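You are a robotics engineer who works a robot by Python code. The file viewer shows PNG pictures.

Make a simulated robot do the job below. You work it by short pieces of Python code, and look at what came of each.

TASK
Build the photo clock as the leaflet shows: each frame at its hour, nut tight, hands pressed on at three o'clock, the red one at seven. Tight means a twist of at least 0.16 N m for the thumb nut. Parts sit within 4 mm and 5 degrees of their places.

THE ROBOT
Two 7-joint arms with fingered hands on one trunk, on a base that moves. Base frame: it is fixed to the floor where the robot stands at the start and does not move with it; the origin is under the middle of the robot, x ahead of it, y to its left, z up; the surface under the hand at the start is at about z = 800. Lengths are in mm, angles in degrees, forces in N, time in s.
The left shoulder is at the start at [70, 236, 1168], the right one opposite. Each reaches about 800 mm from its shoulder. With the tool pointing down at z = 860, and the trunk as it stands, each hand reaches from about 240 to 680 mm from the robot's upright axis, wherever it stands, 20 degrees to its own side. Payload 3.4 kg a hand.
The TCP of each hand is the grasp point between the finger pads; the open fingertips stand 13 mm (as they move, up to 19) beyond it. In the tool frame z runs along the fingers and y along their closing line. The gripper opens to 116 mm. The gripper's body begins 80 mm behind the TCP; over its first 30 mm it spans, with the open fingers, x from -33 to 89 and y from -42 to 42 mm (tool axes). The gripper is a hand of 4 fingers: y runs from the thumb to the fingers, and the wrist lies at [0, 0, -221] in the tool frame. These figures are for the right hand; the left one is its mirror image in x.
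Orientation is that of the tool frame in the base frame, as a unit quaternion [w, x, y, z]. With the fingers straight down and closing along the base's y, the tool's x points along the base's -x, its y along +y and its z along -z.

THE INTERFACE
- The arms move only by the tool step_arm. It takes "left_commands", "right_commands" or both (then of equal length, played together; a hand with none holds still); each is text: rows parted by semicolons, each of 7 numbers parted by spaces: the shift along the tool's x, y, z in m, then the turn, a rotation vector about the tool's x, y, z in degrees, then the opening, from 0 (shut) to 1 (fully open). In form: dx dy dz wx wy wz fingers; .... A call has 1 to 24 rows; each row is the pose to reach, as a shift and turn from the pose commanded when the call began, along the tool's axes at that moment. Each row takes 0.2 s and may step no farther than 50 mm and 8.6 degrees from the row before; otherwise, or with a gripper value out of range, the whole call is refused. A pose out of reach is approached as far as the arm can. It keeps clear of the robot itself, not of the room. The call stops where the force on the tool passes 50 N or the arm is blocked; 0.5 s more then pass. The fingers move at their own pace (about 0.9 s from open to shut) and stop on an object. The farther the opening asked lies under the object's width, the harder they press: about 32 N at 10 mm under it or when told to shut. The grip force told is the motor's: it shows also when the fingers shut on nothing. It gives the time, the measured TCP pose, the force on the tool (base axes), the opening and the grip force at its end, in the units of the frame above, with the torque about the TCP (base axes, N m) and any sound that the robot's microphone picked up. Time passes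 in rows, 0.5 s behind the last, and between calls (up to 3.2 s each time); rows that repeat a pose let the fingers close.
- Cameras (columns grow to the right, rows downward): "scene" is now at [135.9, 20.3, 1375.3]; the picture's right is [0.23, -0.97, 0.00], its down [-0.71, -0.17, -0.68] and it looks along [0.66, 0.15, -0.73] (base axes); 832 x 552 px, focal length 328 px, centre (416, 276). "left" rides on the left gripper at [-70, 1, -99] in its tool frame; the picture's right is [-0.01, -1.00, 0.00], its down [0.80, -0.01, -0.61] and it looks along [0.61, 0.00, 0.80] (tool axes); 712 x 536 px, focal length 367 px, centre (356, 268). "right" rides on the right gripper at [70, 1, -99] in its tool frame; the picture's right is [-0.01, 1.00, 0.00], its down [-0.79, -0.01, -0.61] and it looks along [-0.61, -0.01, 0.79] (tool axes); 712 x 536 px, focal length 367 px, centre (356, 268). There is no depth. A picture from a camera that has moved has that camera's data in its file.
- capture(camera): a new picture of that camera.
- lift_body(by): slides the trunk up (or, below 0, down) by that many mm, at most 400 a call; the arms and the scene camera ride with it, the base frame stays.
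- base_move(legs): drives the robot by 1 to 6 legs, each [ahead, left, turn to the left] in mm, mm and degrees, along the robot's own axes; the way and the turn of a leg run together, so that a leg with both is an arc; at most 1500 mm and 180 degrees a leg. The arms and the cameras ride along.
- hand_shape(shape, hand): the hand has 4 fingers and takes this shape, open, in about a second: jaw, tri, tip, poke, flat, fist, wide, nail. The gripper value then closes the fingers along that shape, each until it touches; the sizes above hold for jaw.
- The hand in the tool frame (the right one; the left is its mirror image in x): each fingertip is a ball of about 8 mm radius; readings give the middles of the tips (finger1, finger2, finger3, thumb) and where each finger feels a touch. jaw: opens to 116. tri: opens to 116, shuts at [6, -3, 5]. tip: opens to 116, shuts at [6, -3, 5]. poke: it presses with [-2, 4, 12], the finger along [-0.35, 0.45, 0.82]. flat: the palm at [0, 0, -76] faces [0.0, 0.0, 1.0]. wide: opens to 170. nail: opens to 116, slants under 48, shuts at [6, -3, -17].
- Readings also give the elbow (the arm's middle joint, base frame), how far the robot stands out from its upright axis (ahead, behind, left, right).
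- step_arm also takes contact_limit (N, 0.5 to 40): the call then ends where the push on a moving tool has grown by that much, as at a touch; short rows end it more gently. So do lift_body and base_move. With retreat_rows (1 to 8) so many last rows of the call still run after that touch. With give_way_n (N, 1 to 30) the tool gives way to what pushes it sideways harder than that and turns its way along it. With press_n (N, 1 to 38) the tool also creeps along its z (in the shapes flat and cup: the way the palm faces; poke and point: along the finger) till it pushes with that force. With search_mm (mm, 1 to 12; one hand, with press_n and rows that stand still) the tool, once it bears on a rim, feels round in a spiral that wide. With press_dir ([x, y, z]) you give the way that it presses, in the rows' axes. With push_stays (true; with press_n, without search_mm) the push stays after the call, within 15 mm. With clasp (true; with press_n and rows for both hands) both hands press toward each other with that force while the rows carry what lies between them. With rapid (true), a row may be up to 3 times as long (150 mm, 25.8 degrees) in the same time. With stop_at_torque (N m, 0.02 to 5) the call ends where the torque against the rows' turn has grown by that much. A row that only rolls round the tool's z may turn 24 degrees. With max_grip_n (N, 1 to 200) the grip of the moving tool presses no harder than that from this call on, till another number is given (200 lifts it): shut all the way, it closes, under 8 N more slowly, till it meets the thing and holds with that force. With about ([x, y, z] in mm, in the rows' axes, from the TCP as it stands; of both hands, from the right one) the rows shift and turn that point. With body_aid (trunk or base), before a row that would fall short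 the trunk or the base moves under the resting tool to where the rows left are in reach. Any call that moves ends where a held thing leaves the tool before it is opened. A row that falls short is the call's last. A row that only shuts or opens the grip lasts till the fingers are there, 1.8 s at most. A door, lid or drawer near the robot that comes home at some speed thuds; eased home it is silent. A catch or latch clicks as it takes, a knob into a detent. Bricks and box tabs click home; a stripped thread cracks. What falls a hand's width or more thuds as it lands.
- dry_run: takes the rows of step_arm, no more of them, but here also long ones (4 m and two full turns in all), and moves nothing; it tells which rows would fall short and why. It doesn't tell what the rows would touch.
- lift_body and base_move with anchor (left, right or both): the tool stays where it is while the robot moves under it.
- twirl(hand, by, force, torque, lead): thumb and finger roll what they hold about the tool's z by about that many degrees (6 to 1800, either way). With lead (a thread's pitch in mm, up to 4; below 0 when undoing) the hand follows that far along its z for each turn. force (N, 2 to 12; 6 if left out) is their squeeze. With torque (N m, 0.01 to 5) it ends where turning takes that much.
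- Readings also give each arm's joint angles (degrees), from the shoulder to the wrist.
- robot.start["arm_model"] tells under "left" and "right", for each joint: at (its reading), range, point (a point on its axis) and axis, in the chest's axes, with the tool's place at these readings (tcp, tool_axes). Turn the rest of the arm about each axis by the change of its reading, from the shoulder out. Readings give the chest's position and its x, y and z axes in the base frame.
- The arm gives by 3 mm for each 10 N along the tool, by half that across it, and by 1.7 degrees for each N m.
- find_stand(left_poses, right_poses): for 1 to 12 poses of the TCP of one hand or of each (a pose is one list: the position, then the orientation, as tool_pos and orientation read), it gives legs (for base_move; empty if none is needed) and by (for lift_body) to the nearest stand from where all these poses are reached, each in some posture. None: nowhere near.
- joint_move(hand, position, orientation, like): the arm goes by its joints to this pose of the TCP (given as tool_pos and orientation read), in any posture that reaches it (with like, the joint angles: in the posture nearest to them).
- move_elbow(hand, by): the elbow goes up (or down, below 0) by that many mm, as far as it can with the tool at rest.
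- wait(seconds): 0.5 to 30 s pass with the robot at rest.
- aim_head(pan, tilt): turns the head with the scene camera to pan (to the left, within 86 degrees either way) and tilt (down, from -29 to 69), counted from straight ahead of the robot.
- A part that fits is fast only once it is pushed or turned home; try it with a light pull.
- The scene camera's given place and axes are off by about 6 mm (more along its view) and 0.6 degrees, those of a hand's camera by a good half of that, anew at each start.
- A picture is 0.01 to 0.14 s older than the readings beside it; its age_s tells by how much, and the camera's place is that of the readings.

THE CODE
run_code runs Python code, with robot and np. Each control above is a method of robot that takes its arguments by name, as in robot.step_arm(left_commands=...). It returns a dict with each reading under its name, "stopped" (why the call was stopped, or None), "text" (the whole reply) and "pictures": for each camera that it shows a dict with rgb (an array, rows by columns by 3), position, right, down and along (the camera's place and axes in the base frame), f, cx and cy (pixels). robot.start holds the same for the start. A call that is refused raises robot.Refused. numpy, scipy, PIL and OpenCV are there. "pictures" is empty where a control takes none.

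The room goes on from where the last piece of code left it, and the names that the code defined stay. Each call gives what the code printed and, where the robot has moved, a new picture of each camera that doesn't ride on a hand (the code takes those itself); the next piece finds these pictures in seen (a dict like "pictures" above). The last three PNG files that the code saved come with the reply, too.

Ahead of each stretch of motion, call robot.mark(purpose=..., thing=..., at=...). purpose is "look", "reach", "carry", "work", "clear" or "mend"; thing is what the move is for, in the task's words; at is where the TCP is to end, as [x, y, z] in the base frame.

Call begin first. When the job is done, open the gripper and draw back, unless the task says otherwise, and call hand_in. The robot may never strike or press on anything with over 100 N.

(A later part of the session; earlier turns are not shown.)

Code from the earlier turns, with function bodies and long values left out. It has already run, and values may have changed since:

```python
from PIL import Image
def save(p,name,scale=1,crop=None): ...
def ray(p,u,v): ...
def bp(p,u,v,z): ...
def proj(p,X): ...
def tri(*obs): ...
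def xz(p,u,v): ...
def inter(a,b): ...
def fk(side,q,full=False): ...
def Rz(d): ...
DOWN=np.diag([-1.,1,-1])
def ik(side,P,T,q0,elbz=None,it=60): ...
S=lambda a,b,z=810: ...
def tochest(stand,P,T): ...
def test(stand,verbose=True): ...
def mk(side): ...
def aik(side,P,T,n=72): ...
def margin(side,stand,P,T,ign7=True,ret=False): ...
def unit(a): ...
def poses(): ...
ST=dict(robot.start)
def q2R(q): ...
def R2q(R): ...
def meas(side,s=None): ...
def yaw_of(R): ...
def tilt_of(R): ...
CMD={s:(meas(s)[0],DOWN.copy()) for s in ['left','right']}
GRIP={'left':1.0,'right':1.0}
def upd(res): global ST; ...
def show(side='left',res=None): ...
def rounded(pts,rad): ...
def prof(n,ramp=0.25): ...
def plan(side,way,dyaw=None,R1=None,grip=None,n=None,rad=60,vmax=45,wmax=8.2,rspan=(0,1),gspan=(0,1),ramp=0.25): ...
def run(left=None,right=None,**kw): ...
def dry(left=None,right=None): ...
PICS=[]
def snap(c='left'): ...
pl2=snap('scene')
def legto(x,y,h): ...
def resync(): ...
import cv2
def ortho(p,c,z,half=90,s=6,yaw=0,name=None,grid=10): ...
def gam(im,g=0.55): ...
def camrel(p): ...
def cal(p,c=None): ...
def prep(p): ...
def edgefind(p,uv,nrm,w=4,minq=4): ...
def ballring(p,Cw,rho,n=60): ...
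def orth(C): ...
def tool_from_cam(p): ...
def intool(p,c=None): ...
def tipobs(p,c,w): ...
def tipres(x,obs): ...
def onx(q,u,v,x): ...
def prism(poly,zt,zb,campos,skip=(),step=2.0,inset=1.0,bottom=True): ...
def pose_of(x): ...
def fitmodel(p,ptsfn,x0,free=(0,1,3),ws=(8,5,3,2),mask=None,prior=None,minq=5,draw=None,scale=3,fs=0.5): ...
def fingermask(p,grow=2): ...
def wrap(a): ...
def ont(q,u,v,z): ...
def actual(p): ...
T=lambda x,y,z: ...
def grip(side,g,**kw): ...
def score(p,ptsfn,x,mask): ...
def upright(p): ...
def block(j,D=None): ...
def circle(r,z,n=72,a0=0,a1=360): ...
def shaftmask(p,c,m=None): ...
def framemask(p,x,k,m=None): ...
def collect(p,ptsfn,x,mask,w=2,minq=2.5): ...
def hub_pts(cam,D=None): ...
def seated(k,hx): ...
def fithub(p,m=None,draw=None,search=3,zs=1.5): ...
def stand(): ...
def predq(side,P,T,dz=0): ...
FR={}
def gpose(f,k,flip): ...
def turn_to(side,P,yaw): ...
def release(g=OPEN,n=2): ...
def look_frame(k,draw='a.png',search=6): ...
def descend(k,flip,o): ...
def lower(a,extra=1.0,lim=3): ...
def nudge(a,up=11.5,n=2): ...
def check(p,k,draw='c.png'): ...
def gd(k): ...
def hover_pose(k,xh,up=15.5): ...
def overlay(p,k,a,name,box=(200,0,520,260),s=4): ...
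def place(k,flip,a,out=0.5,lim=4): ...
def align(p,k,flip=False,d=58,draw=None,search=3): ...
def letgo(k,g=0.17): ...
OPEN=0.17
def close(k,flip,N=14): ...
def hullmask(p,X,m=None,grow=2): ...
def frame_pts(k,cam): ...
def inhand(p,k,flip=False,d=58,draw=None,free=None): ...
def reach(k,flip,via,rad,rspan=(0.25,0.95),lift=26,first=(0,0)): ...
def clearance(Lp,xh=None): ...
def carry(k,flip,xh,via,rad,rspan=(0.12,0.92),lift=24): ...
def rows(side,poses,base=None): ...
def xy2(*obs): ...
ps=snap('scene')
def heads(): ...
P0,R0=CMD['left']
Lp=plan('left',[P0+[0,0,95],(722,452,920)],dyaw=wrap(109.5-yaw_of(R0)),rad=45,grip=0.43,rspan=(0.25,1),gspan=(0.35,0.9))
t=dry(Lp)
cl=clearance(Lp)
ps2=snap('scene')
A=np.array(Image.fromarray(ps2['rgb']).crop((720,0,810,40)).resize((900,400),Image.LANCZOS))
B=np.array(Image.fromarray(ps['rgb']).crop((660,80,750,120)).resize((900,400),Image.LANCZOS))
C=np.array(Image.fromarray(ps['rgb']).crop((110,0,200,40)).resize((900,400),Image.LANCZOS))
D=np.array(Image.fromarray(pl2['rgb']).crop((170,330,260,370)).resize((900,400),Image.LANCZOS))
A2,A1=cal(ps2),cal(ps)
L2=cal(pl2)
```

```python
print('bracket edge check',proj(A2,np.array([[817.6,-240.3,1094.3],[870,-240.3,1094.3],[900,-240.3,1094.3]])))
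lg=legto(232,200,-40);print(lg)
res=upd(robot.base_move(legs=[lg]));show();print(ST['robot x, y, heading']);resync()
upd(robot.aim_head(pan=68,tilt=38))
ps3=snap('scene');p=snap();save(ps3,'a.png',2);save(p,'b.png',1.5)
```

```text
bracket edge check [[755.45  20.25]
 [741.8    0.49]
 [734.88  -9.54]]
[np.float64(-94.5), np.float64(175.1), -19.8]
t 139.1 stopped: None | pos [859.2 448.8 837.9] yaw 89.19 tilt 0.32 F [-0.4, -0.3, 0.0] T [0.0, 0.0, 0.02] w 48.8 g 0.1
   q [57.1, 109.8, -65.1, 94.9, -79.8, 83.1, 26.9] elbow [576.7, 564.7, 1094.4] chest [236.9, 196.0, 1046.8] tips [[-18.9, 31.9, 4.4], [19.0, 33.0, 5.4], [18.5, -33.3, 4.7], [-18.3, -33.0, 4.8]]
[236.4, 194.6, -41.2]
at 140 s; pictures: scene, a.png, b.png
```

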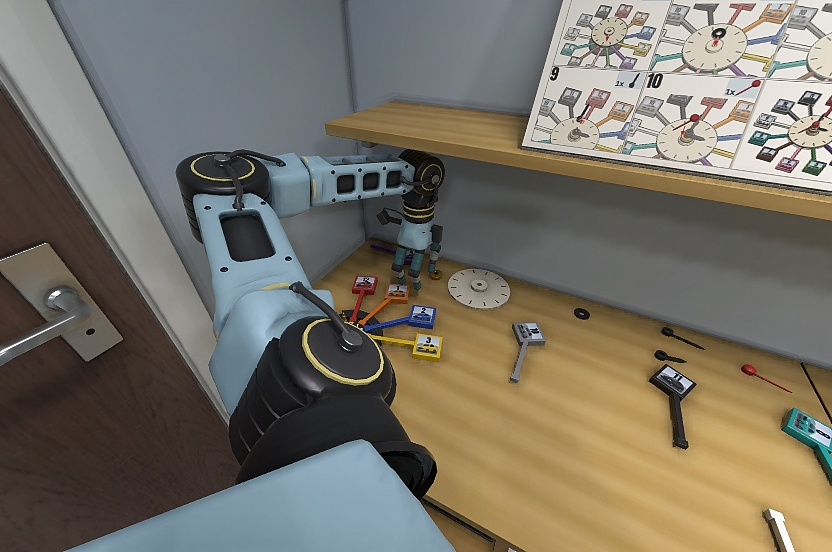

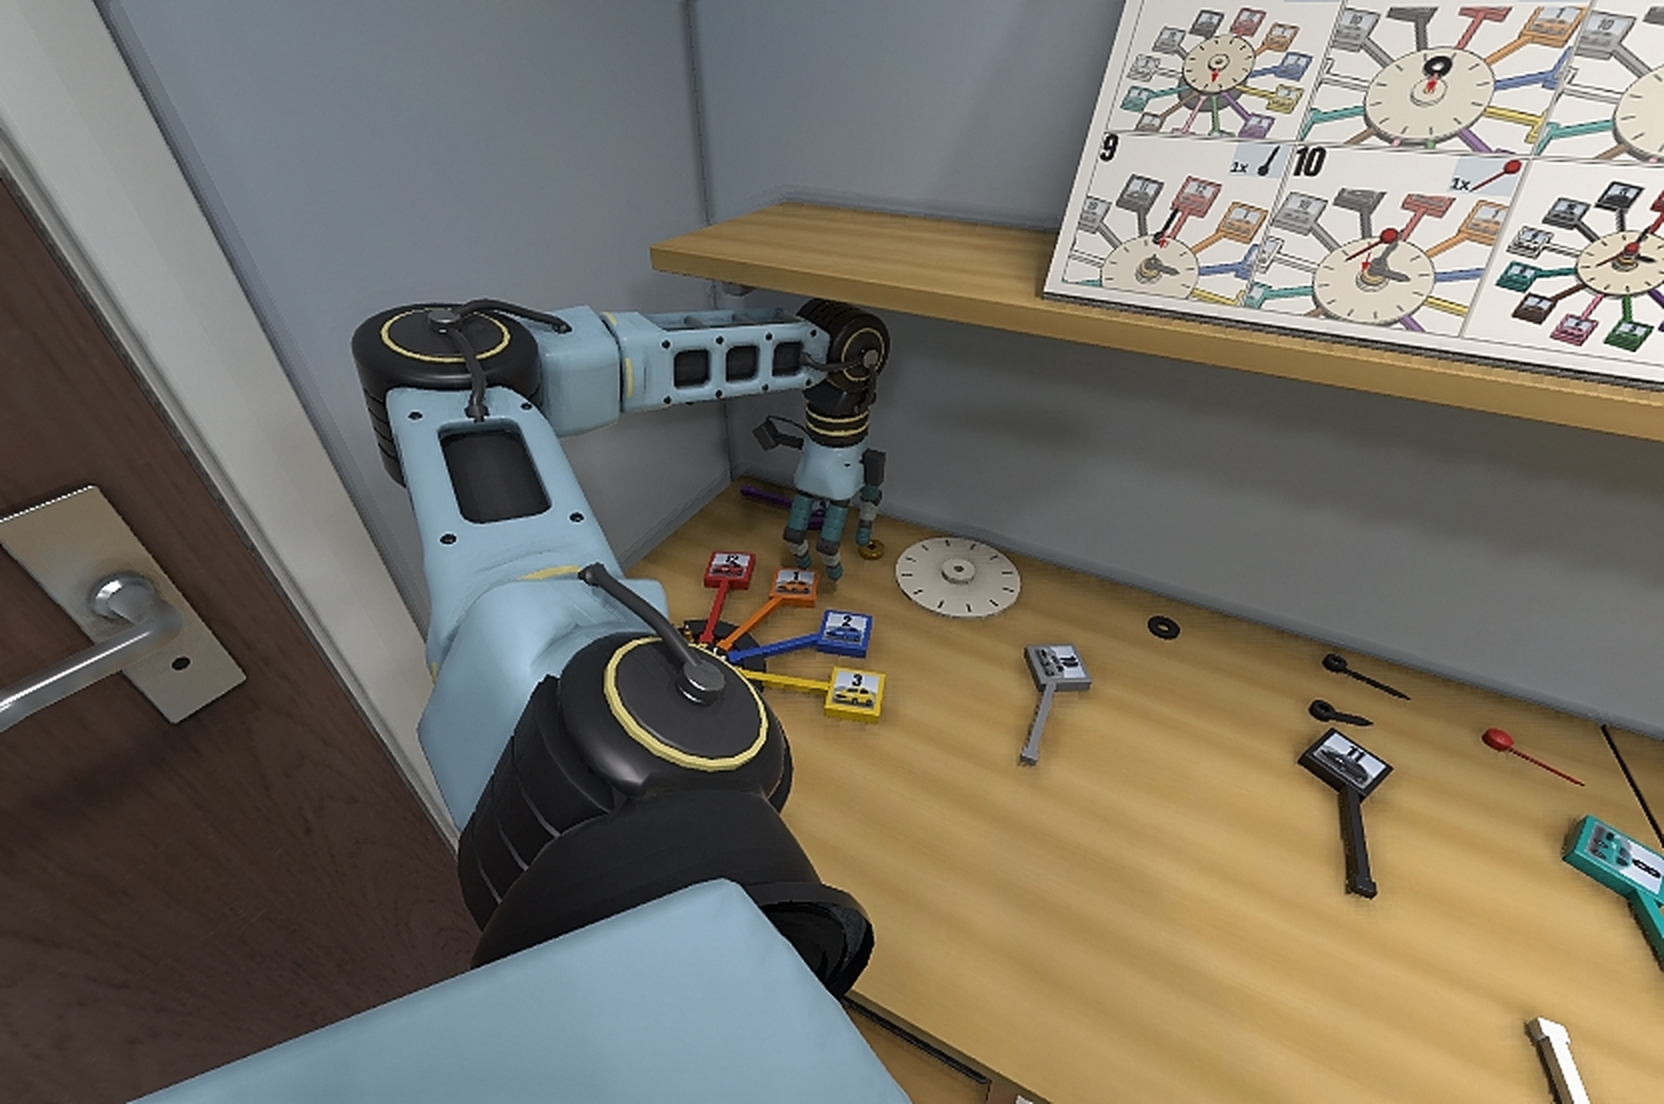

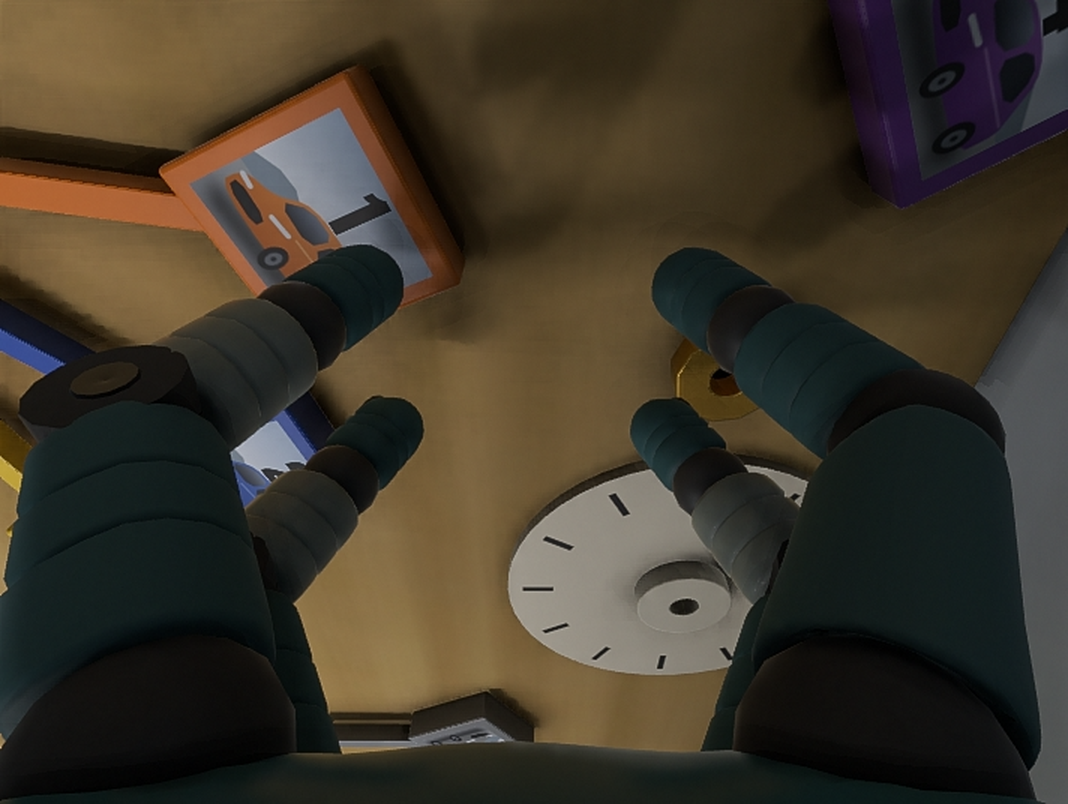

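```python
A3=cal(ps3);s_=10;box=(315,85,465,215)
im=cv2.resize(gam(ps3['rgb'],.7),None,fx=s_,fy=s_,interpolation=cv2.INTER_CUBIC)
P,R=meas('left');W=P+R@[0,0,-221.4];E=np.array(ST['left_elbow']);f=(W-E)/np.linalg.norm(W-E);ax=np.cross(f,[0,0,1]);ax/=np.linalg.norm(ax);up=np.cross(ax,f)
for sg in (-1,1):
    X=[W+ax*38*sg+38*(np.cos(t)*f+np.sin(t)*up) for t in np.linspace(0,6.28,50)]
    for u,v in proj(A3,np.array(X)): cv2.circle(im,(int(u*s_),int(v*s_)),2,(0,255,255),-1)
Image.fromarray(im[box[1]*s_:box[3]*s_,box[0]*s_:box[2]*s_]).save('a.png')
save(gam(pl2['rgb'],.7),'b.png',12,(165,295,265,365));save(gam(ps['rgb'],.7),'c.png',12,(80,0,200,50))
```

```text
at 140 s; pictures: a.png, b.png, c.png
```

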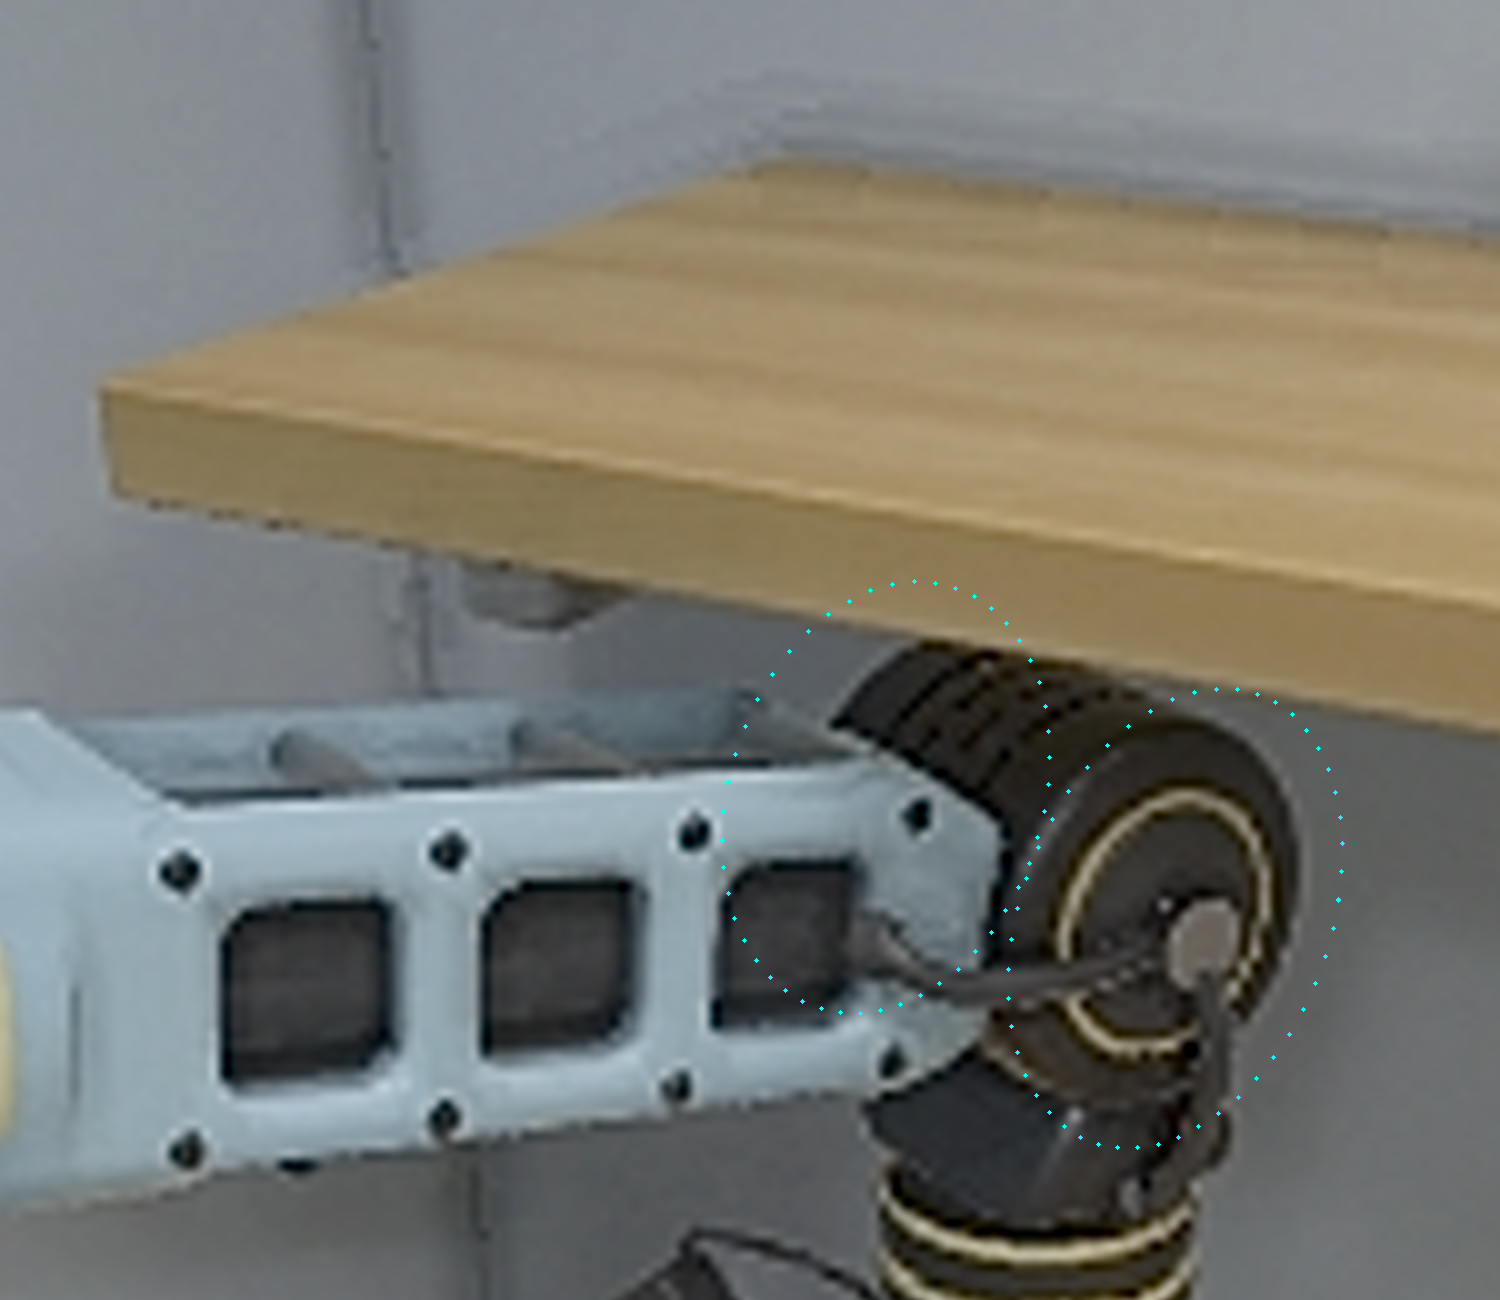

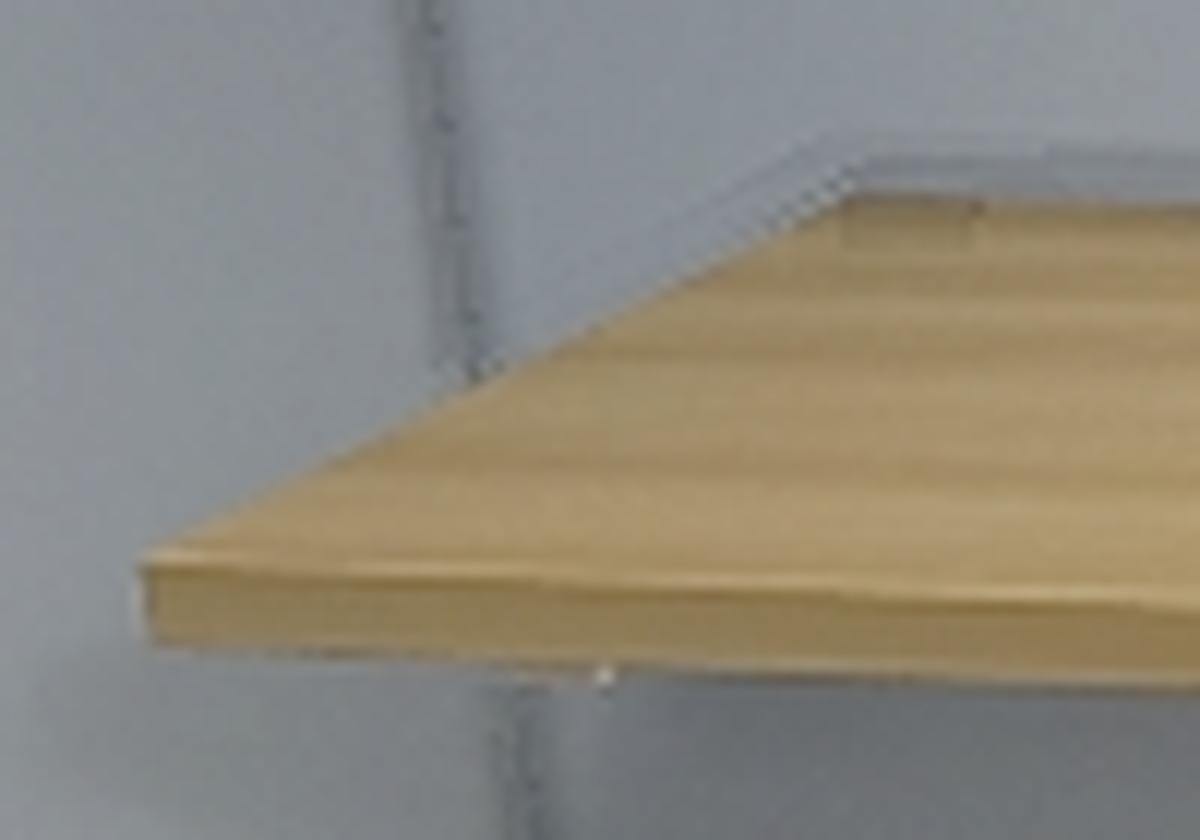

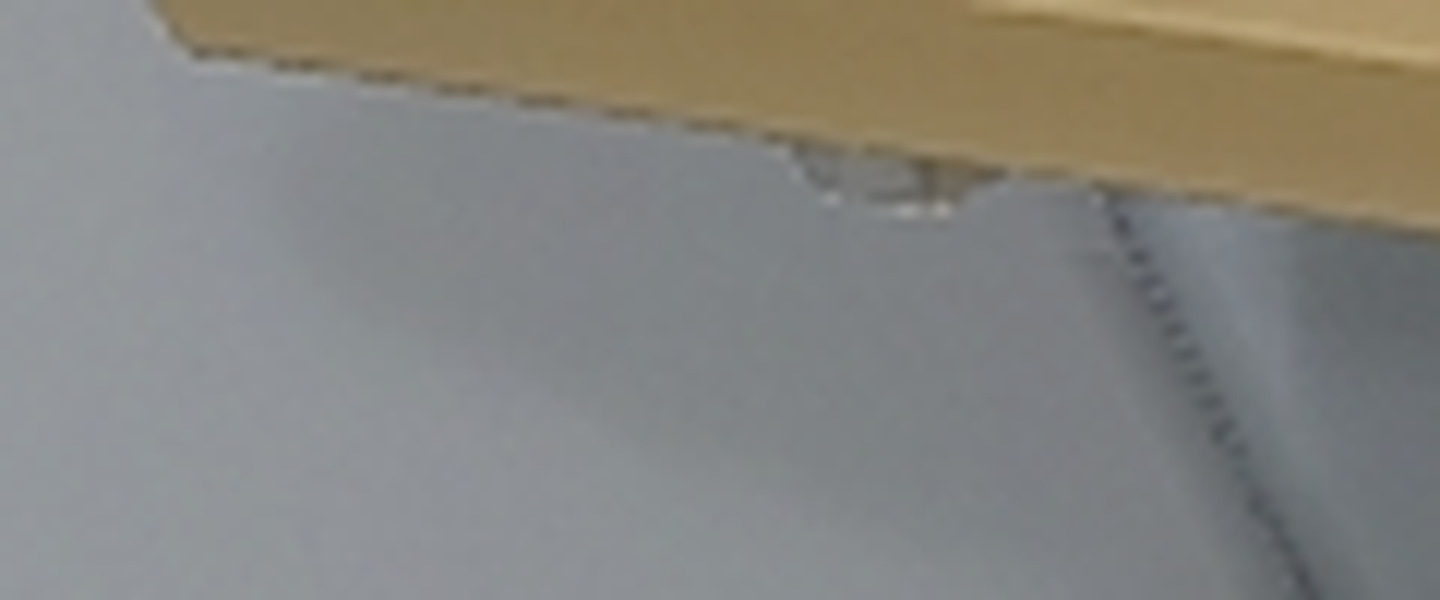

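```python
a3=lambda u,v:(A3,315+u/10,85+v/10);l2=lambda u,v:(L2,165+u/12,295+v/12);a1=lambda u,v:(A1,80+u/12,v/12)
print('front lower corner',tri(a3(115,497),l2(148,645),a1(197,57)))
print('front upper corner',tri(a3(98,385),l2(140,557)))
print('back upper corner',tri(a3(775,162),l2(850,197)))
print('bracket right',tri(a3(555,630),l2(607,682),a1(950,215)),'left',tri(a3(478,620),a1(825,203)))
print('wall corner',xy2(a3(392,270),l2(470,380),a1(1200,370)))
p=PICS[-1];prep(p);pc=cal(p);fm=fingermask(p)
x,info=fitmodel(pc,lambda c:frame_pts(4,c),FR[4],ws=(12,8,5,3,2),mask=fm,minq=3,draw='a.png',scale=2);print(x,info)
_=ortho(dict(pc,rgb=gam(pc['rgb'])),(900,420),812,half=120,s=5,name='b.png')
```

```text
front lower corner (array([ 798.96,  590.49, 1116.53]), [1.3214080774601515, 0.9991004837392551, 0.8305333450672233])
front upper corner (array([ 812.16,  601.31, 1129.47]), [0.8905093803072308, 0.7684599574091573])
back upper corner (array([1018.63,  591.1 , 1133.75]), [1.0510458207363604, 0.7917830241047429])
bracket right (array([ 833.54,  528.13, 1095.12]), [0.8112766763294224, 0.7964065349792129, 0.9097418876038236]) left (array([ 820.44,  533.05, 1099.01]), [0.1297680355651764, 0.1908881434853845])
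wall corner [1012.34  687.76]
[951.72 626.35 800.   -89.55   0.     0.  ] (37, 0.29)
at 140 s; pictures: a.png, b.png
```

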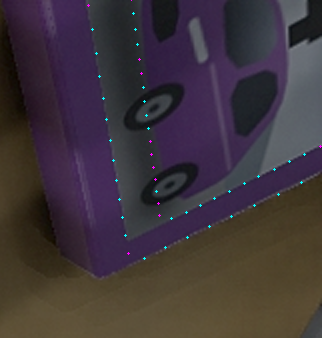

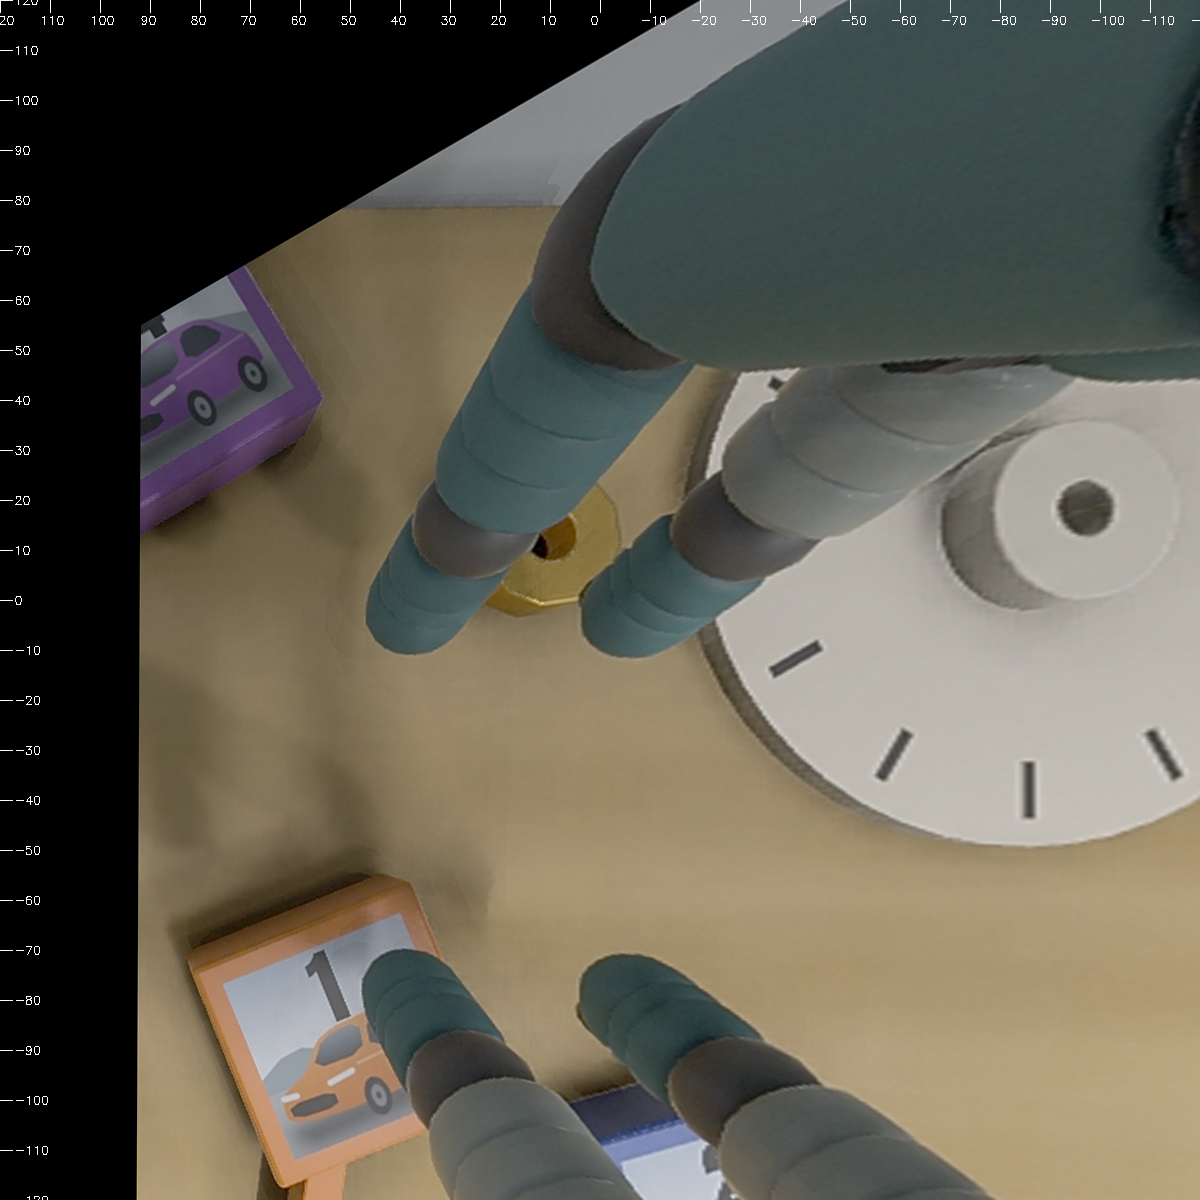

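```python
FR[4]=np.array([948.,624.3,800,-89.8])
upd(robot.move_elbow(hand='left',by=-80));show()
Lp=plan('left',[(884,495,830),(892,555,829),(915,566,829)],dyaw=wrap(90.2-yaw_of(CMD['left'][1])),rad=[25,18],grip=OPEN,vmax=28,gspan=(0,.5))
t=dry(Lp);print(len(Lp),t.split('\n')[0])
if t.startswith('every') and ST['left_elbow'][2]<1040:
    run(Lp,contact_limit=None) if False else run(Lp);show();o=look_frame(4);ps4=snap('scene');save(gam(ps4['rgb'],.7),'b.png',8,(300,100,460,280))
```

```text
t 142.2 stopped: None | pos [858.8 449.5 838. ] yaw 89.27 tilt 0.32 F [0.2, -0.5, -0.6] T [-0.04, 0.0, -0.03] w 49.2 g 0.0
   q [113.4, 108.0, -104.4, 95.0, -96.3, 98.7, 27.5] elbow [581.4, 569.2, 1019.4] chest [237.2, 195.7, 1048.4] tips [[-18.9, 31.9, 4.4], [19.0, 33.0, 5.4], [18.5, -33.3, 4.7], [-18.3, -33.0, 4.8]]
6 every row is in reach
t 144.1 stopped: None | pos [913.5 566.3 829.1] yaw 90.32 tilt 0.49 F [-0.1, 0.7, 0.9] T [-0.01, -0.02, 0.0] w 18.6 g 0.1
   q [108.3, 99.7, -101.7, 60.5, -95.8, 94.4, 2.0] elbow [611.6, 547.0, 1033.2] chest [237.1, 195.3, 1043.9] tips [[-19.4, 17.4, 4.9], [19.6, 17.2, 3.5], [19.0, -17.1, 5.1], [-19.0, -16.4, 5.0]]
    {"left joints allow a turn about the tool's z of": [170.0, -170.0]}
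frame 4 [947.41 622.53 799.22 -89.11] (148, 0.23) moved [-0.59 -1.77 -0.78  0.69] tool [914.66 566.53 827.36] yaw 90.34 cmd [915. 566. 829.]
at 144 s; pictures: scene, a.png, b.png
```

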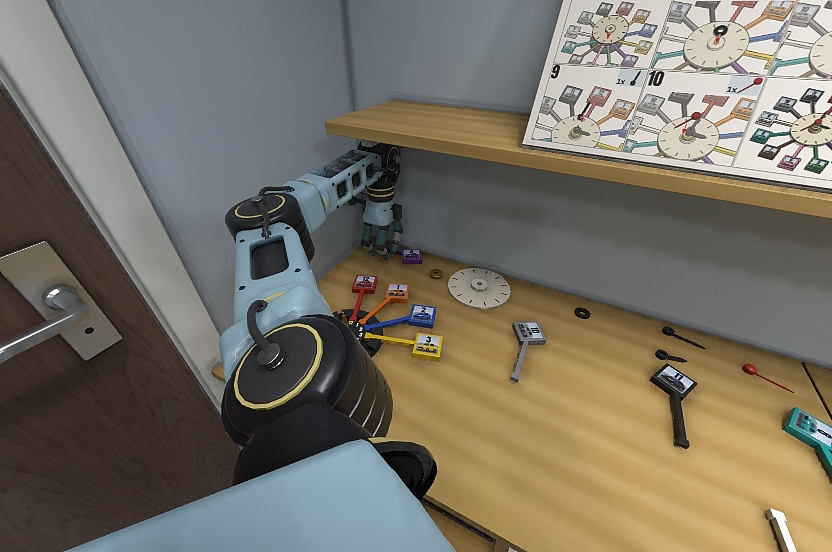

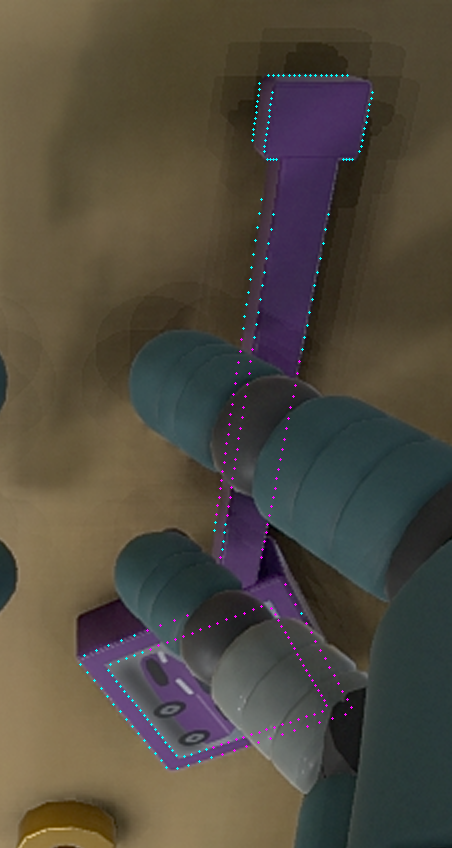

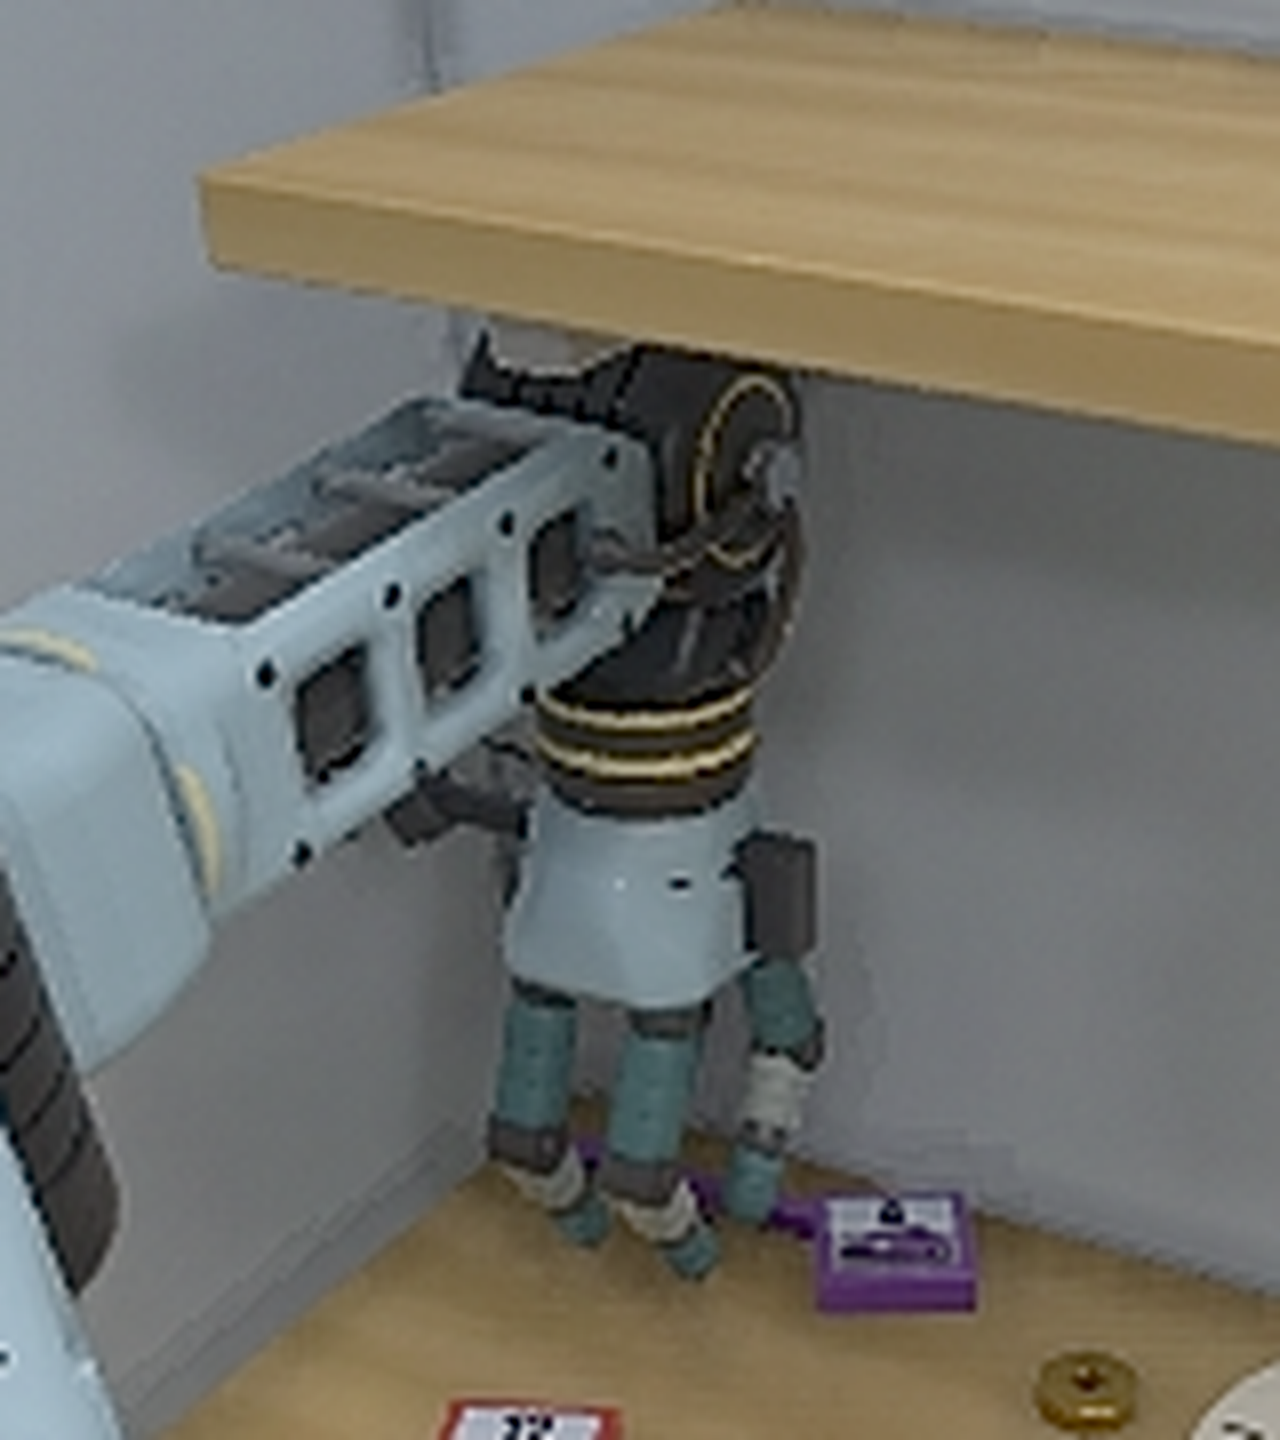

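```python
f,P,R,info=o;FR[4]=f.copy();g,yw=gpose(f,4,True);P0,R0=CMD['left']
tgt=P0+np.r_[g[:2]-P[:2],1.0]
res=run(plan('left',[tgt],dyaw=wrap(yw-yaw_of(R)),n=7,ramp=.1),contact_limit=4);show()
if not res['stopped']:
    o=look_frame(4,search=3)
    if descend(4,True,o): xh,good=close(4,True);print(good)
show()
```

```text
STOPPED stopped in row 7 (left hand): the force on the tool changed by as much as was asked; the commanded pose now lies on the row's line, as far along as the tool got
t 146.1 stopped: stopped in row 7 (left hand): the force on the tool changed by as much as was asked; the commanded pose now lies on the row's line, as far along as the tool got | pos [940.8 563.1 829.1] yaw 90.16 tilt 0.34 F [-3.2, -0.5, -0.9] T [0.02, -0.13, -0.04] w 20.2 g 0.0
   q [106.3, 91.4, -103.7, 48.1, -92.2, 92.0, -2.2] elbow [639.2, 520.6, 1045.0] chest [236.7, 195.3, 1043.9] tips [[-19.1, 18.4, 4.4], [19.1, 17.5, 3.3], [19.0, -16.7, 4.0], [-19.5, -16.8, 3.5]]
    {'left_touch': [None, None, [18.2, -52.9, -37.7], [-19.4, -52.9, -37.6]], "left joints allow a turn about the tool's z of": [170.0, -170.0], 'stopped in row 7 (left hand)': "the force on the tool changed by as much as was asked; the commanded pose now lies on the row's line, as far along as the tool got"}
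t 146.1 stopped: stopped in row 7 (left hand): the force on the tool changed by as much as was asked; the commanded pose now lies on the row's line, as far along as the tool got | pos [940.8 563.1 829.1] yaw 90.16 tilt 0.34 F [-3.2, -0.5, -0.9] T [0.02, -0.13, -0.04] w 20.2 g 0.0
   q [106.3, 91.4, -103.7, 48.1, -92.2, 92.0, -2.2] elbow [639.2, 520.6, 1045.0] chest [236.7, 195.3, 1043.9] tips [[-19.1, 18.4, 4.4], [19.1, 17.5, 3.3], [19.0, -16.7, 4.0], [-19.5, -16.8, 3.5]]
    {'left_touch': [None, None, [18.2, -52.9, -37.7], [-19.4, -52.9, -37.6]], "left joints allow a turn about the tool's z of": [170.0, -170.0], 'stopped in row 7 (left hand)': "the force on the tool changed by as much as was asked; the commanded pose now lies on the row's line, as far along as the tool got"}
at 146 s; pictures: scene
```

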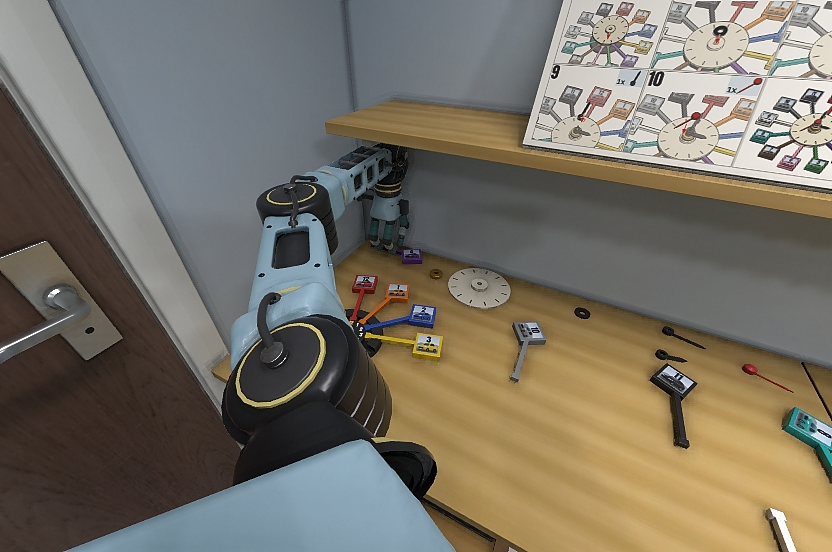

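```python
o=look_frame(4,None,search=3);f,P,R,info=o;FR[4]=f.copy();g,yw=gpose(f,4,True)
print('stem beyond the tool',g[:2]-P[:2])
CMD['left']=(np.array([941.6,563.6,829.0]),Rz(yaw_of(R))@DOWN);P0,R0=CMD['left']
sh=np.r_[g[0]-P[0]-15.5,g[1]-P[1],0];print(sh)
run(plan('left',[P0+sh],dyaw=wrap(yw-yaw_of(R)),grip=0.39,n=4,gspan=(0.5,1)));show()
o=look_frame(4,search=3);f,P,R,info=o;g,yw=gpose(f,4,True);print('stem beyond the tool',g[:2]-P[:2],P[2]-f[2])
```

```text
frame 4 [946.56 623.48 799.75 -89.36] (178, 0.32) moved [-0.85  0.95  0.52 -0.25] tool [940.22 565.62 828.43] yaw 90.26 cmd [940.8 563.1 829.1]
stem beyond the tool [6.97 0.56]
[-8.53  0.56  0.  ]
t 147.6 stopped: None | pos [931.7 565.1 828.7] yaw 90.97 tilt 0.11 F [-5.1, -0.2, -1.3] T [0.08, -0.08, -0.12] w 46.6 g 0.1
   q [106.6, 94.6, -102.5, 52.9, -93.4, 92.5, 0.2] elbow [626.8, 532.2, 1037.7] chest [236.7, 195.4, 1043.9] tips [[-18.7, 29.3, 4.7], [18.0, 30.4, 3.0], [18.7, -35.6, 4.0], [-19.1, -31.3, 4.7]]
    {'left_touch': [None, None, [18.3, -61.3, -42.1], None], "left joints allow a turn about the tool's z of": [170.0, -170.0]}
frame 4 [945.91 622.55 800.91 -89.22] (228, 0.23) moved [-0.64 -0.93  1.17  0.14] tool [930.82 564.84 829.37] yaw 91.00 cmd [933.07 564.16 829.  ]
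stem beyond the tool [15.88  0.42] 28.462855235432357
at 148 s; pictures: scene, a.png
```

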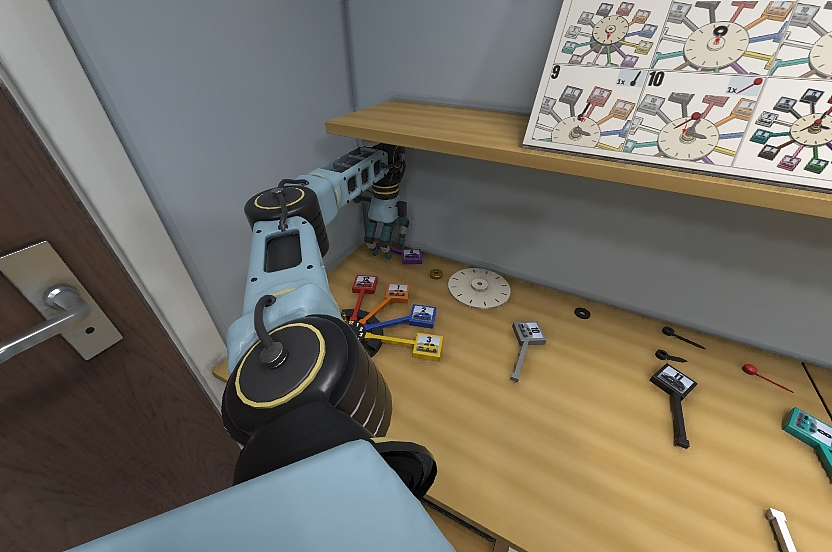

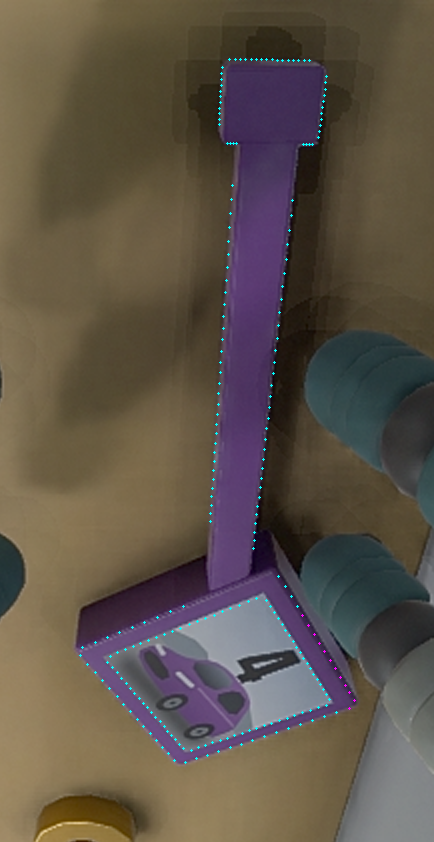

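```python
P0,R0=CMD['left'];R1=Rz(-0.2)@R0
seq=[(P0+[-3.6,0.4,-z],R1,0.39) for z in (0.5,4,8,11.5,14.2)]
res=run(seq,contact_limit=4);show()
o=look_frame(4,search=3);f,P,R,info=o;g,yw=gpose(f,4,True);print('stem beyond the tool',g[:2]-P[:2],P[2]-f[2])
```

```text
t 149.1 stopped: None | pos [928.5 566.9 816.1] yaw 90.97 tilt 0.11 F [0.5, 0.3, 0.4] T [-0.02, -0.01, 0.04] w 45.4 g 0.1
   q [105.3, 95.6, -103.7, 54.1, -92.0, 90.5, 0.6] elbow [625.5, 533.3, 1038.6] chest [237.4, 195.2, 1043.9] tips [[-18.7, 29.3, 4.7], [18.0, 30.4, 3.0], [19.8, -31.4, 4.6], [-19.1, -31.3, 4.7]]
    {"left joints allow a turn about the tool's z of": [170.0, -170.0]}
frame 4 [947.16 622.84 799.89 -89.25] (201, 0.27) moved [ 0.6  -0.64  0.14  0.11] tool [929.35 566.17 815.42] yaw 91.00 cmd [929.47 564.56 814.8 ]
stem beyond the tool [18.56 -0.62] 15.526493857009768
at 149 s; pictures: scene, a.png
```

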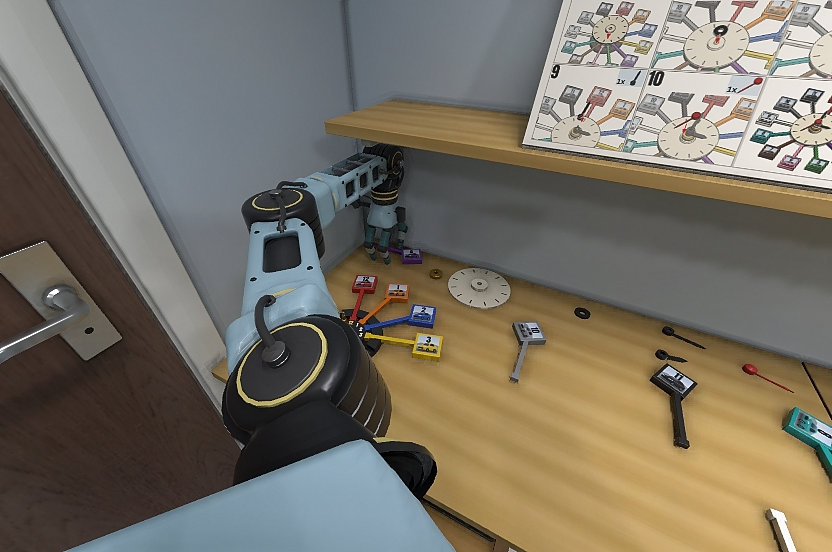

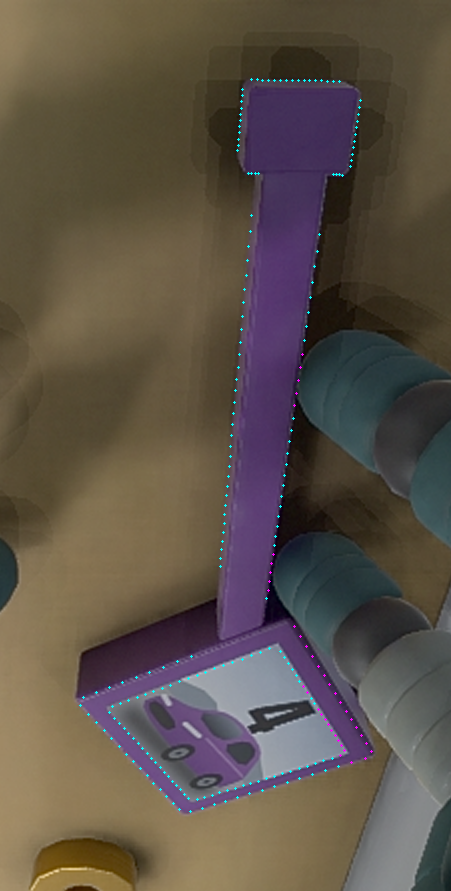

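```python
print(CMD, GRIP)
show()
```

```text
{'left': (array([929.47, 564.56, 814.8 ]), array([[ 0.01, -1.  ,  0.  ],
       [-1.  , -0.01,  0.  ],
       [ 0.  ,  0.  , -1.  ]])), 'right': (array([ 275.4, -274.9,  980.7]), array([[-0.63,  0.78,  0.  ],
       [ 0.78,  0.63,  0.  ],
       [ 0.  ,  0.  , -1.  ]]))} {'left': 0.39, 'right': np.float64(1.0)}
t 149.1 stopped: None | pos [928.5 566.9 816.1] yaw 90.97 tilt 0.11 F [0.5, 0.3, 0.4] T [-0.02, -0.01, 0.04] w 45.4 g 0.1
   q [105.3, 95.6, -103.7, 54.1, -92.0, 90.5, 0.6] elbow [625.5, 533.3, 1038.6] chest [237.4, 195.2, 1043.9] tips [[-18.7, 29.3, 4.7], [18.0, 30.4, 3.0], [19.8, -31.4, 4.6], [-19.1, -31.3, 4.7]]
    {"left joints allow a turn about the tool's z of": [170.0, -170.0]}
at 149 s; pictures: none, as the robot has not moved
```

```python
p=snap();save(p,'a.png',1.5)
```

```text
at 149 s; pictures: a.png
```

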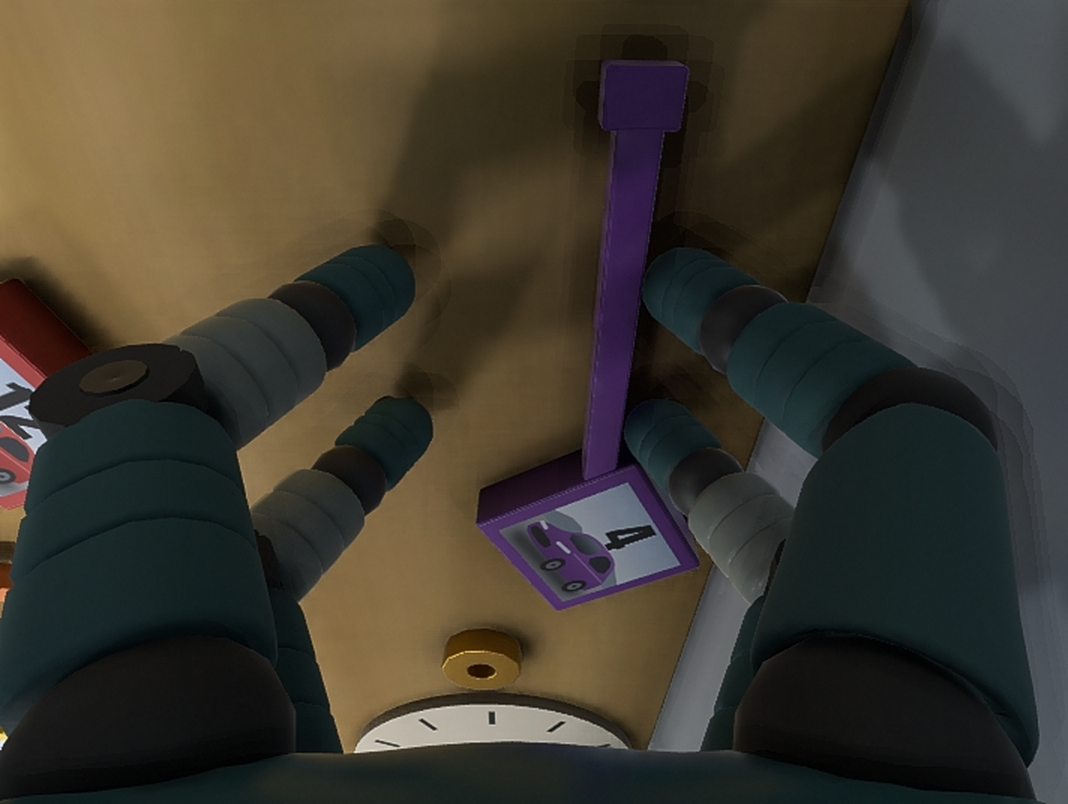

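```python
P0,R0=CMD['left']
robot.mark(purpose="reach",thing="frame 4",at=[float(P0[0]+8),float(P0[1]),814.])
res=run([(P0+[0,0,-0.8],R0,0.31),(P0+[2,0,-1.2],R0,0.23),(P0+[5.5,0,-1.2],R0,0.13),(P0+[8,0,-1.2],R0,0.0)],max_grip_n=14)
show()
xh,good=close(4,True);show();print(good);save(PICS[-1],'a.png',1.5)
```

```text
t 151.0 stopped: None | pos [937.4 566.2 814.7] yaw 90.97 tilt 0.11 F [0.3, -0.3, 0.7] T [0.03, 0.03, -0.01] w 3.0 g 5.1
   q [104.4, 92.9, -104.7, 50.1, -90.3, 89.5, -0.9] elbow [635.6, 528.4, 1041.2] chest [237.2, 195.1, 1043.9] tips [[-18.6, 12.3, 4.4], [18.8, 10.9, 5.3], [19.2, -11.0, 5.5], [-18.2, -10.1, 5.8]]
    {'left_touch': [[-18.7, 7.7, 9.2], [17.5, 3.2, 4.7], [19.1, -4.8, 5.8], [-17.7, -3.0, 5.4]], "left joints allow a turn about the tool's z of": [170.0, -170.0]}
held [ 54.98   1.51 -12.8  181.26   0.     0.  ] (73, 0.42) w 5.1 touch [[-19.4, 4.9, 4.5], [17.7, 4.0, 4.0], [18.9, -4.2, 4.8], [-17.7, -3.2, 3.7]]
t 151.9 stopped: None | pos [937.7 566.4 814.3] yaw 90.97 tilt 0.11 F [0.5, -0.8, -0.6] T [0.01, 0.02, -0.02] w 5.1 g 14.2
   q [104.4, 92.9, -104.7, 50.1, -90.3, 89.4, -0.9] elbow [635.6, 528.4, 1041.2] chest [237.4, 195.2, 1043.9] tips [[-19.6, 10.2, 3.7], [19.1, 9.0, 3.7], [18.6, -9.6, 4.2], [-19.2, -7.2, 3.9]]
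    {'left_mean force': [0.11, -0.09, 0.28], 'left_touch': [[-19.4, 4.9, 4.5], [17.7, 4.0, 4.0], [18.9, -4.2, 4.8], [-17.7, -3.2, 3.7]], 'right_mean force': [-0.21, -0.04, -0.11], "left joints allow a turn about the tool's z of": [170.0, -170.0]}
True
at 152 s; pictures: scene, a.png
```

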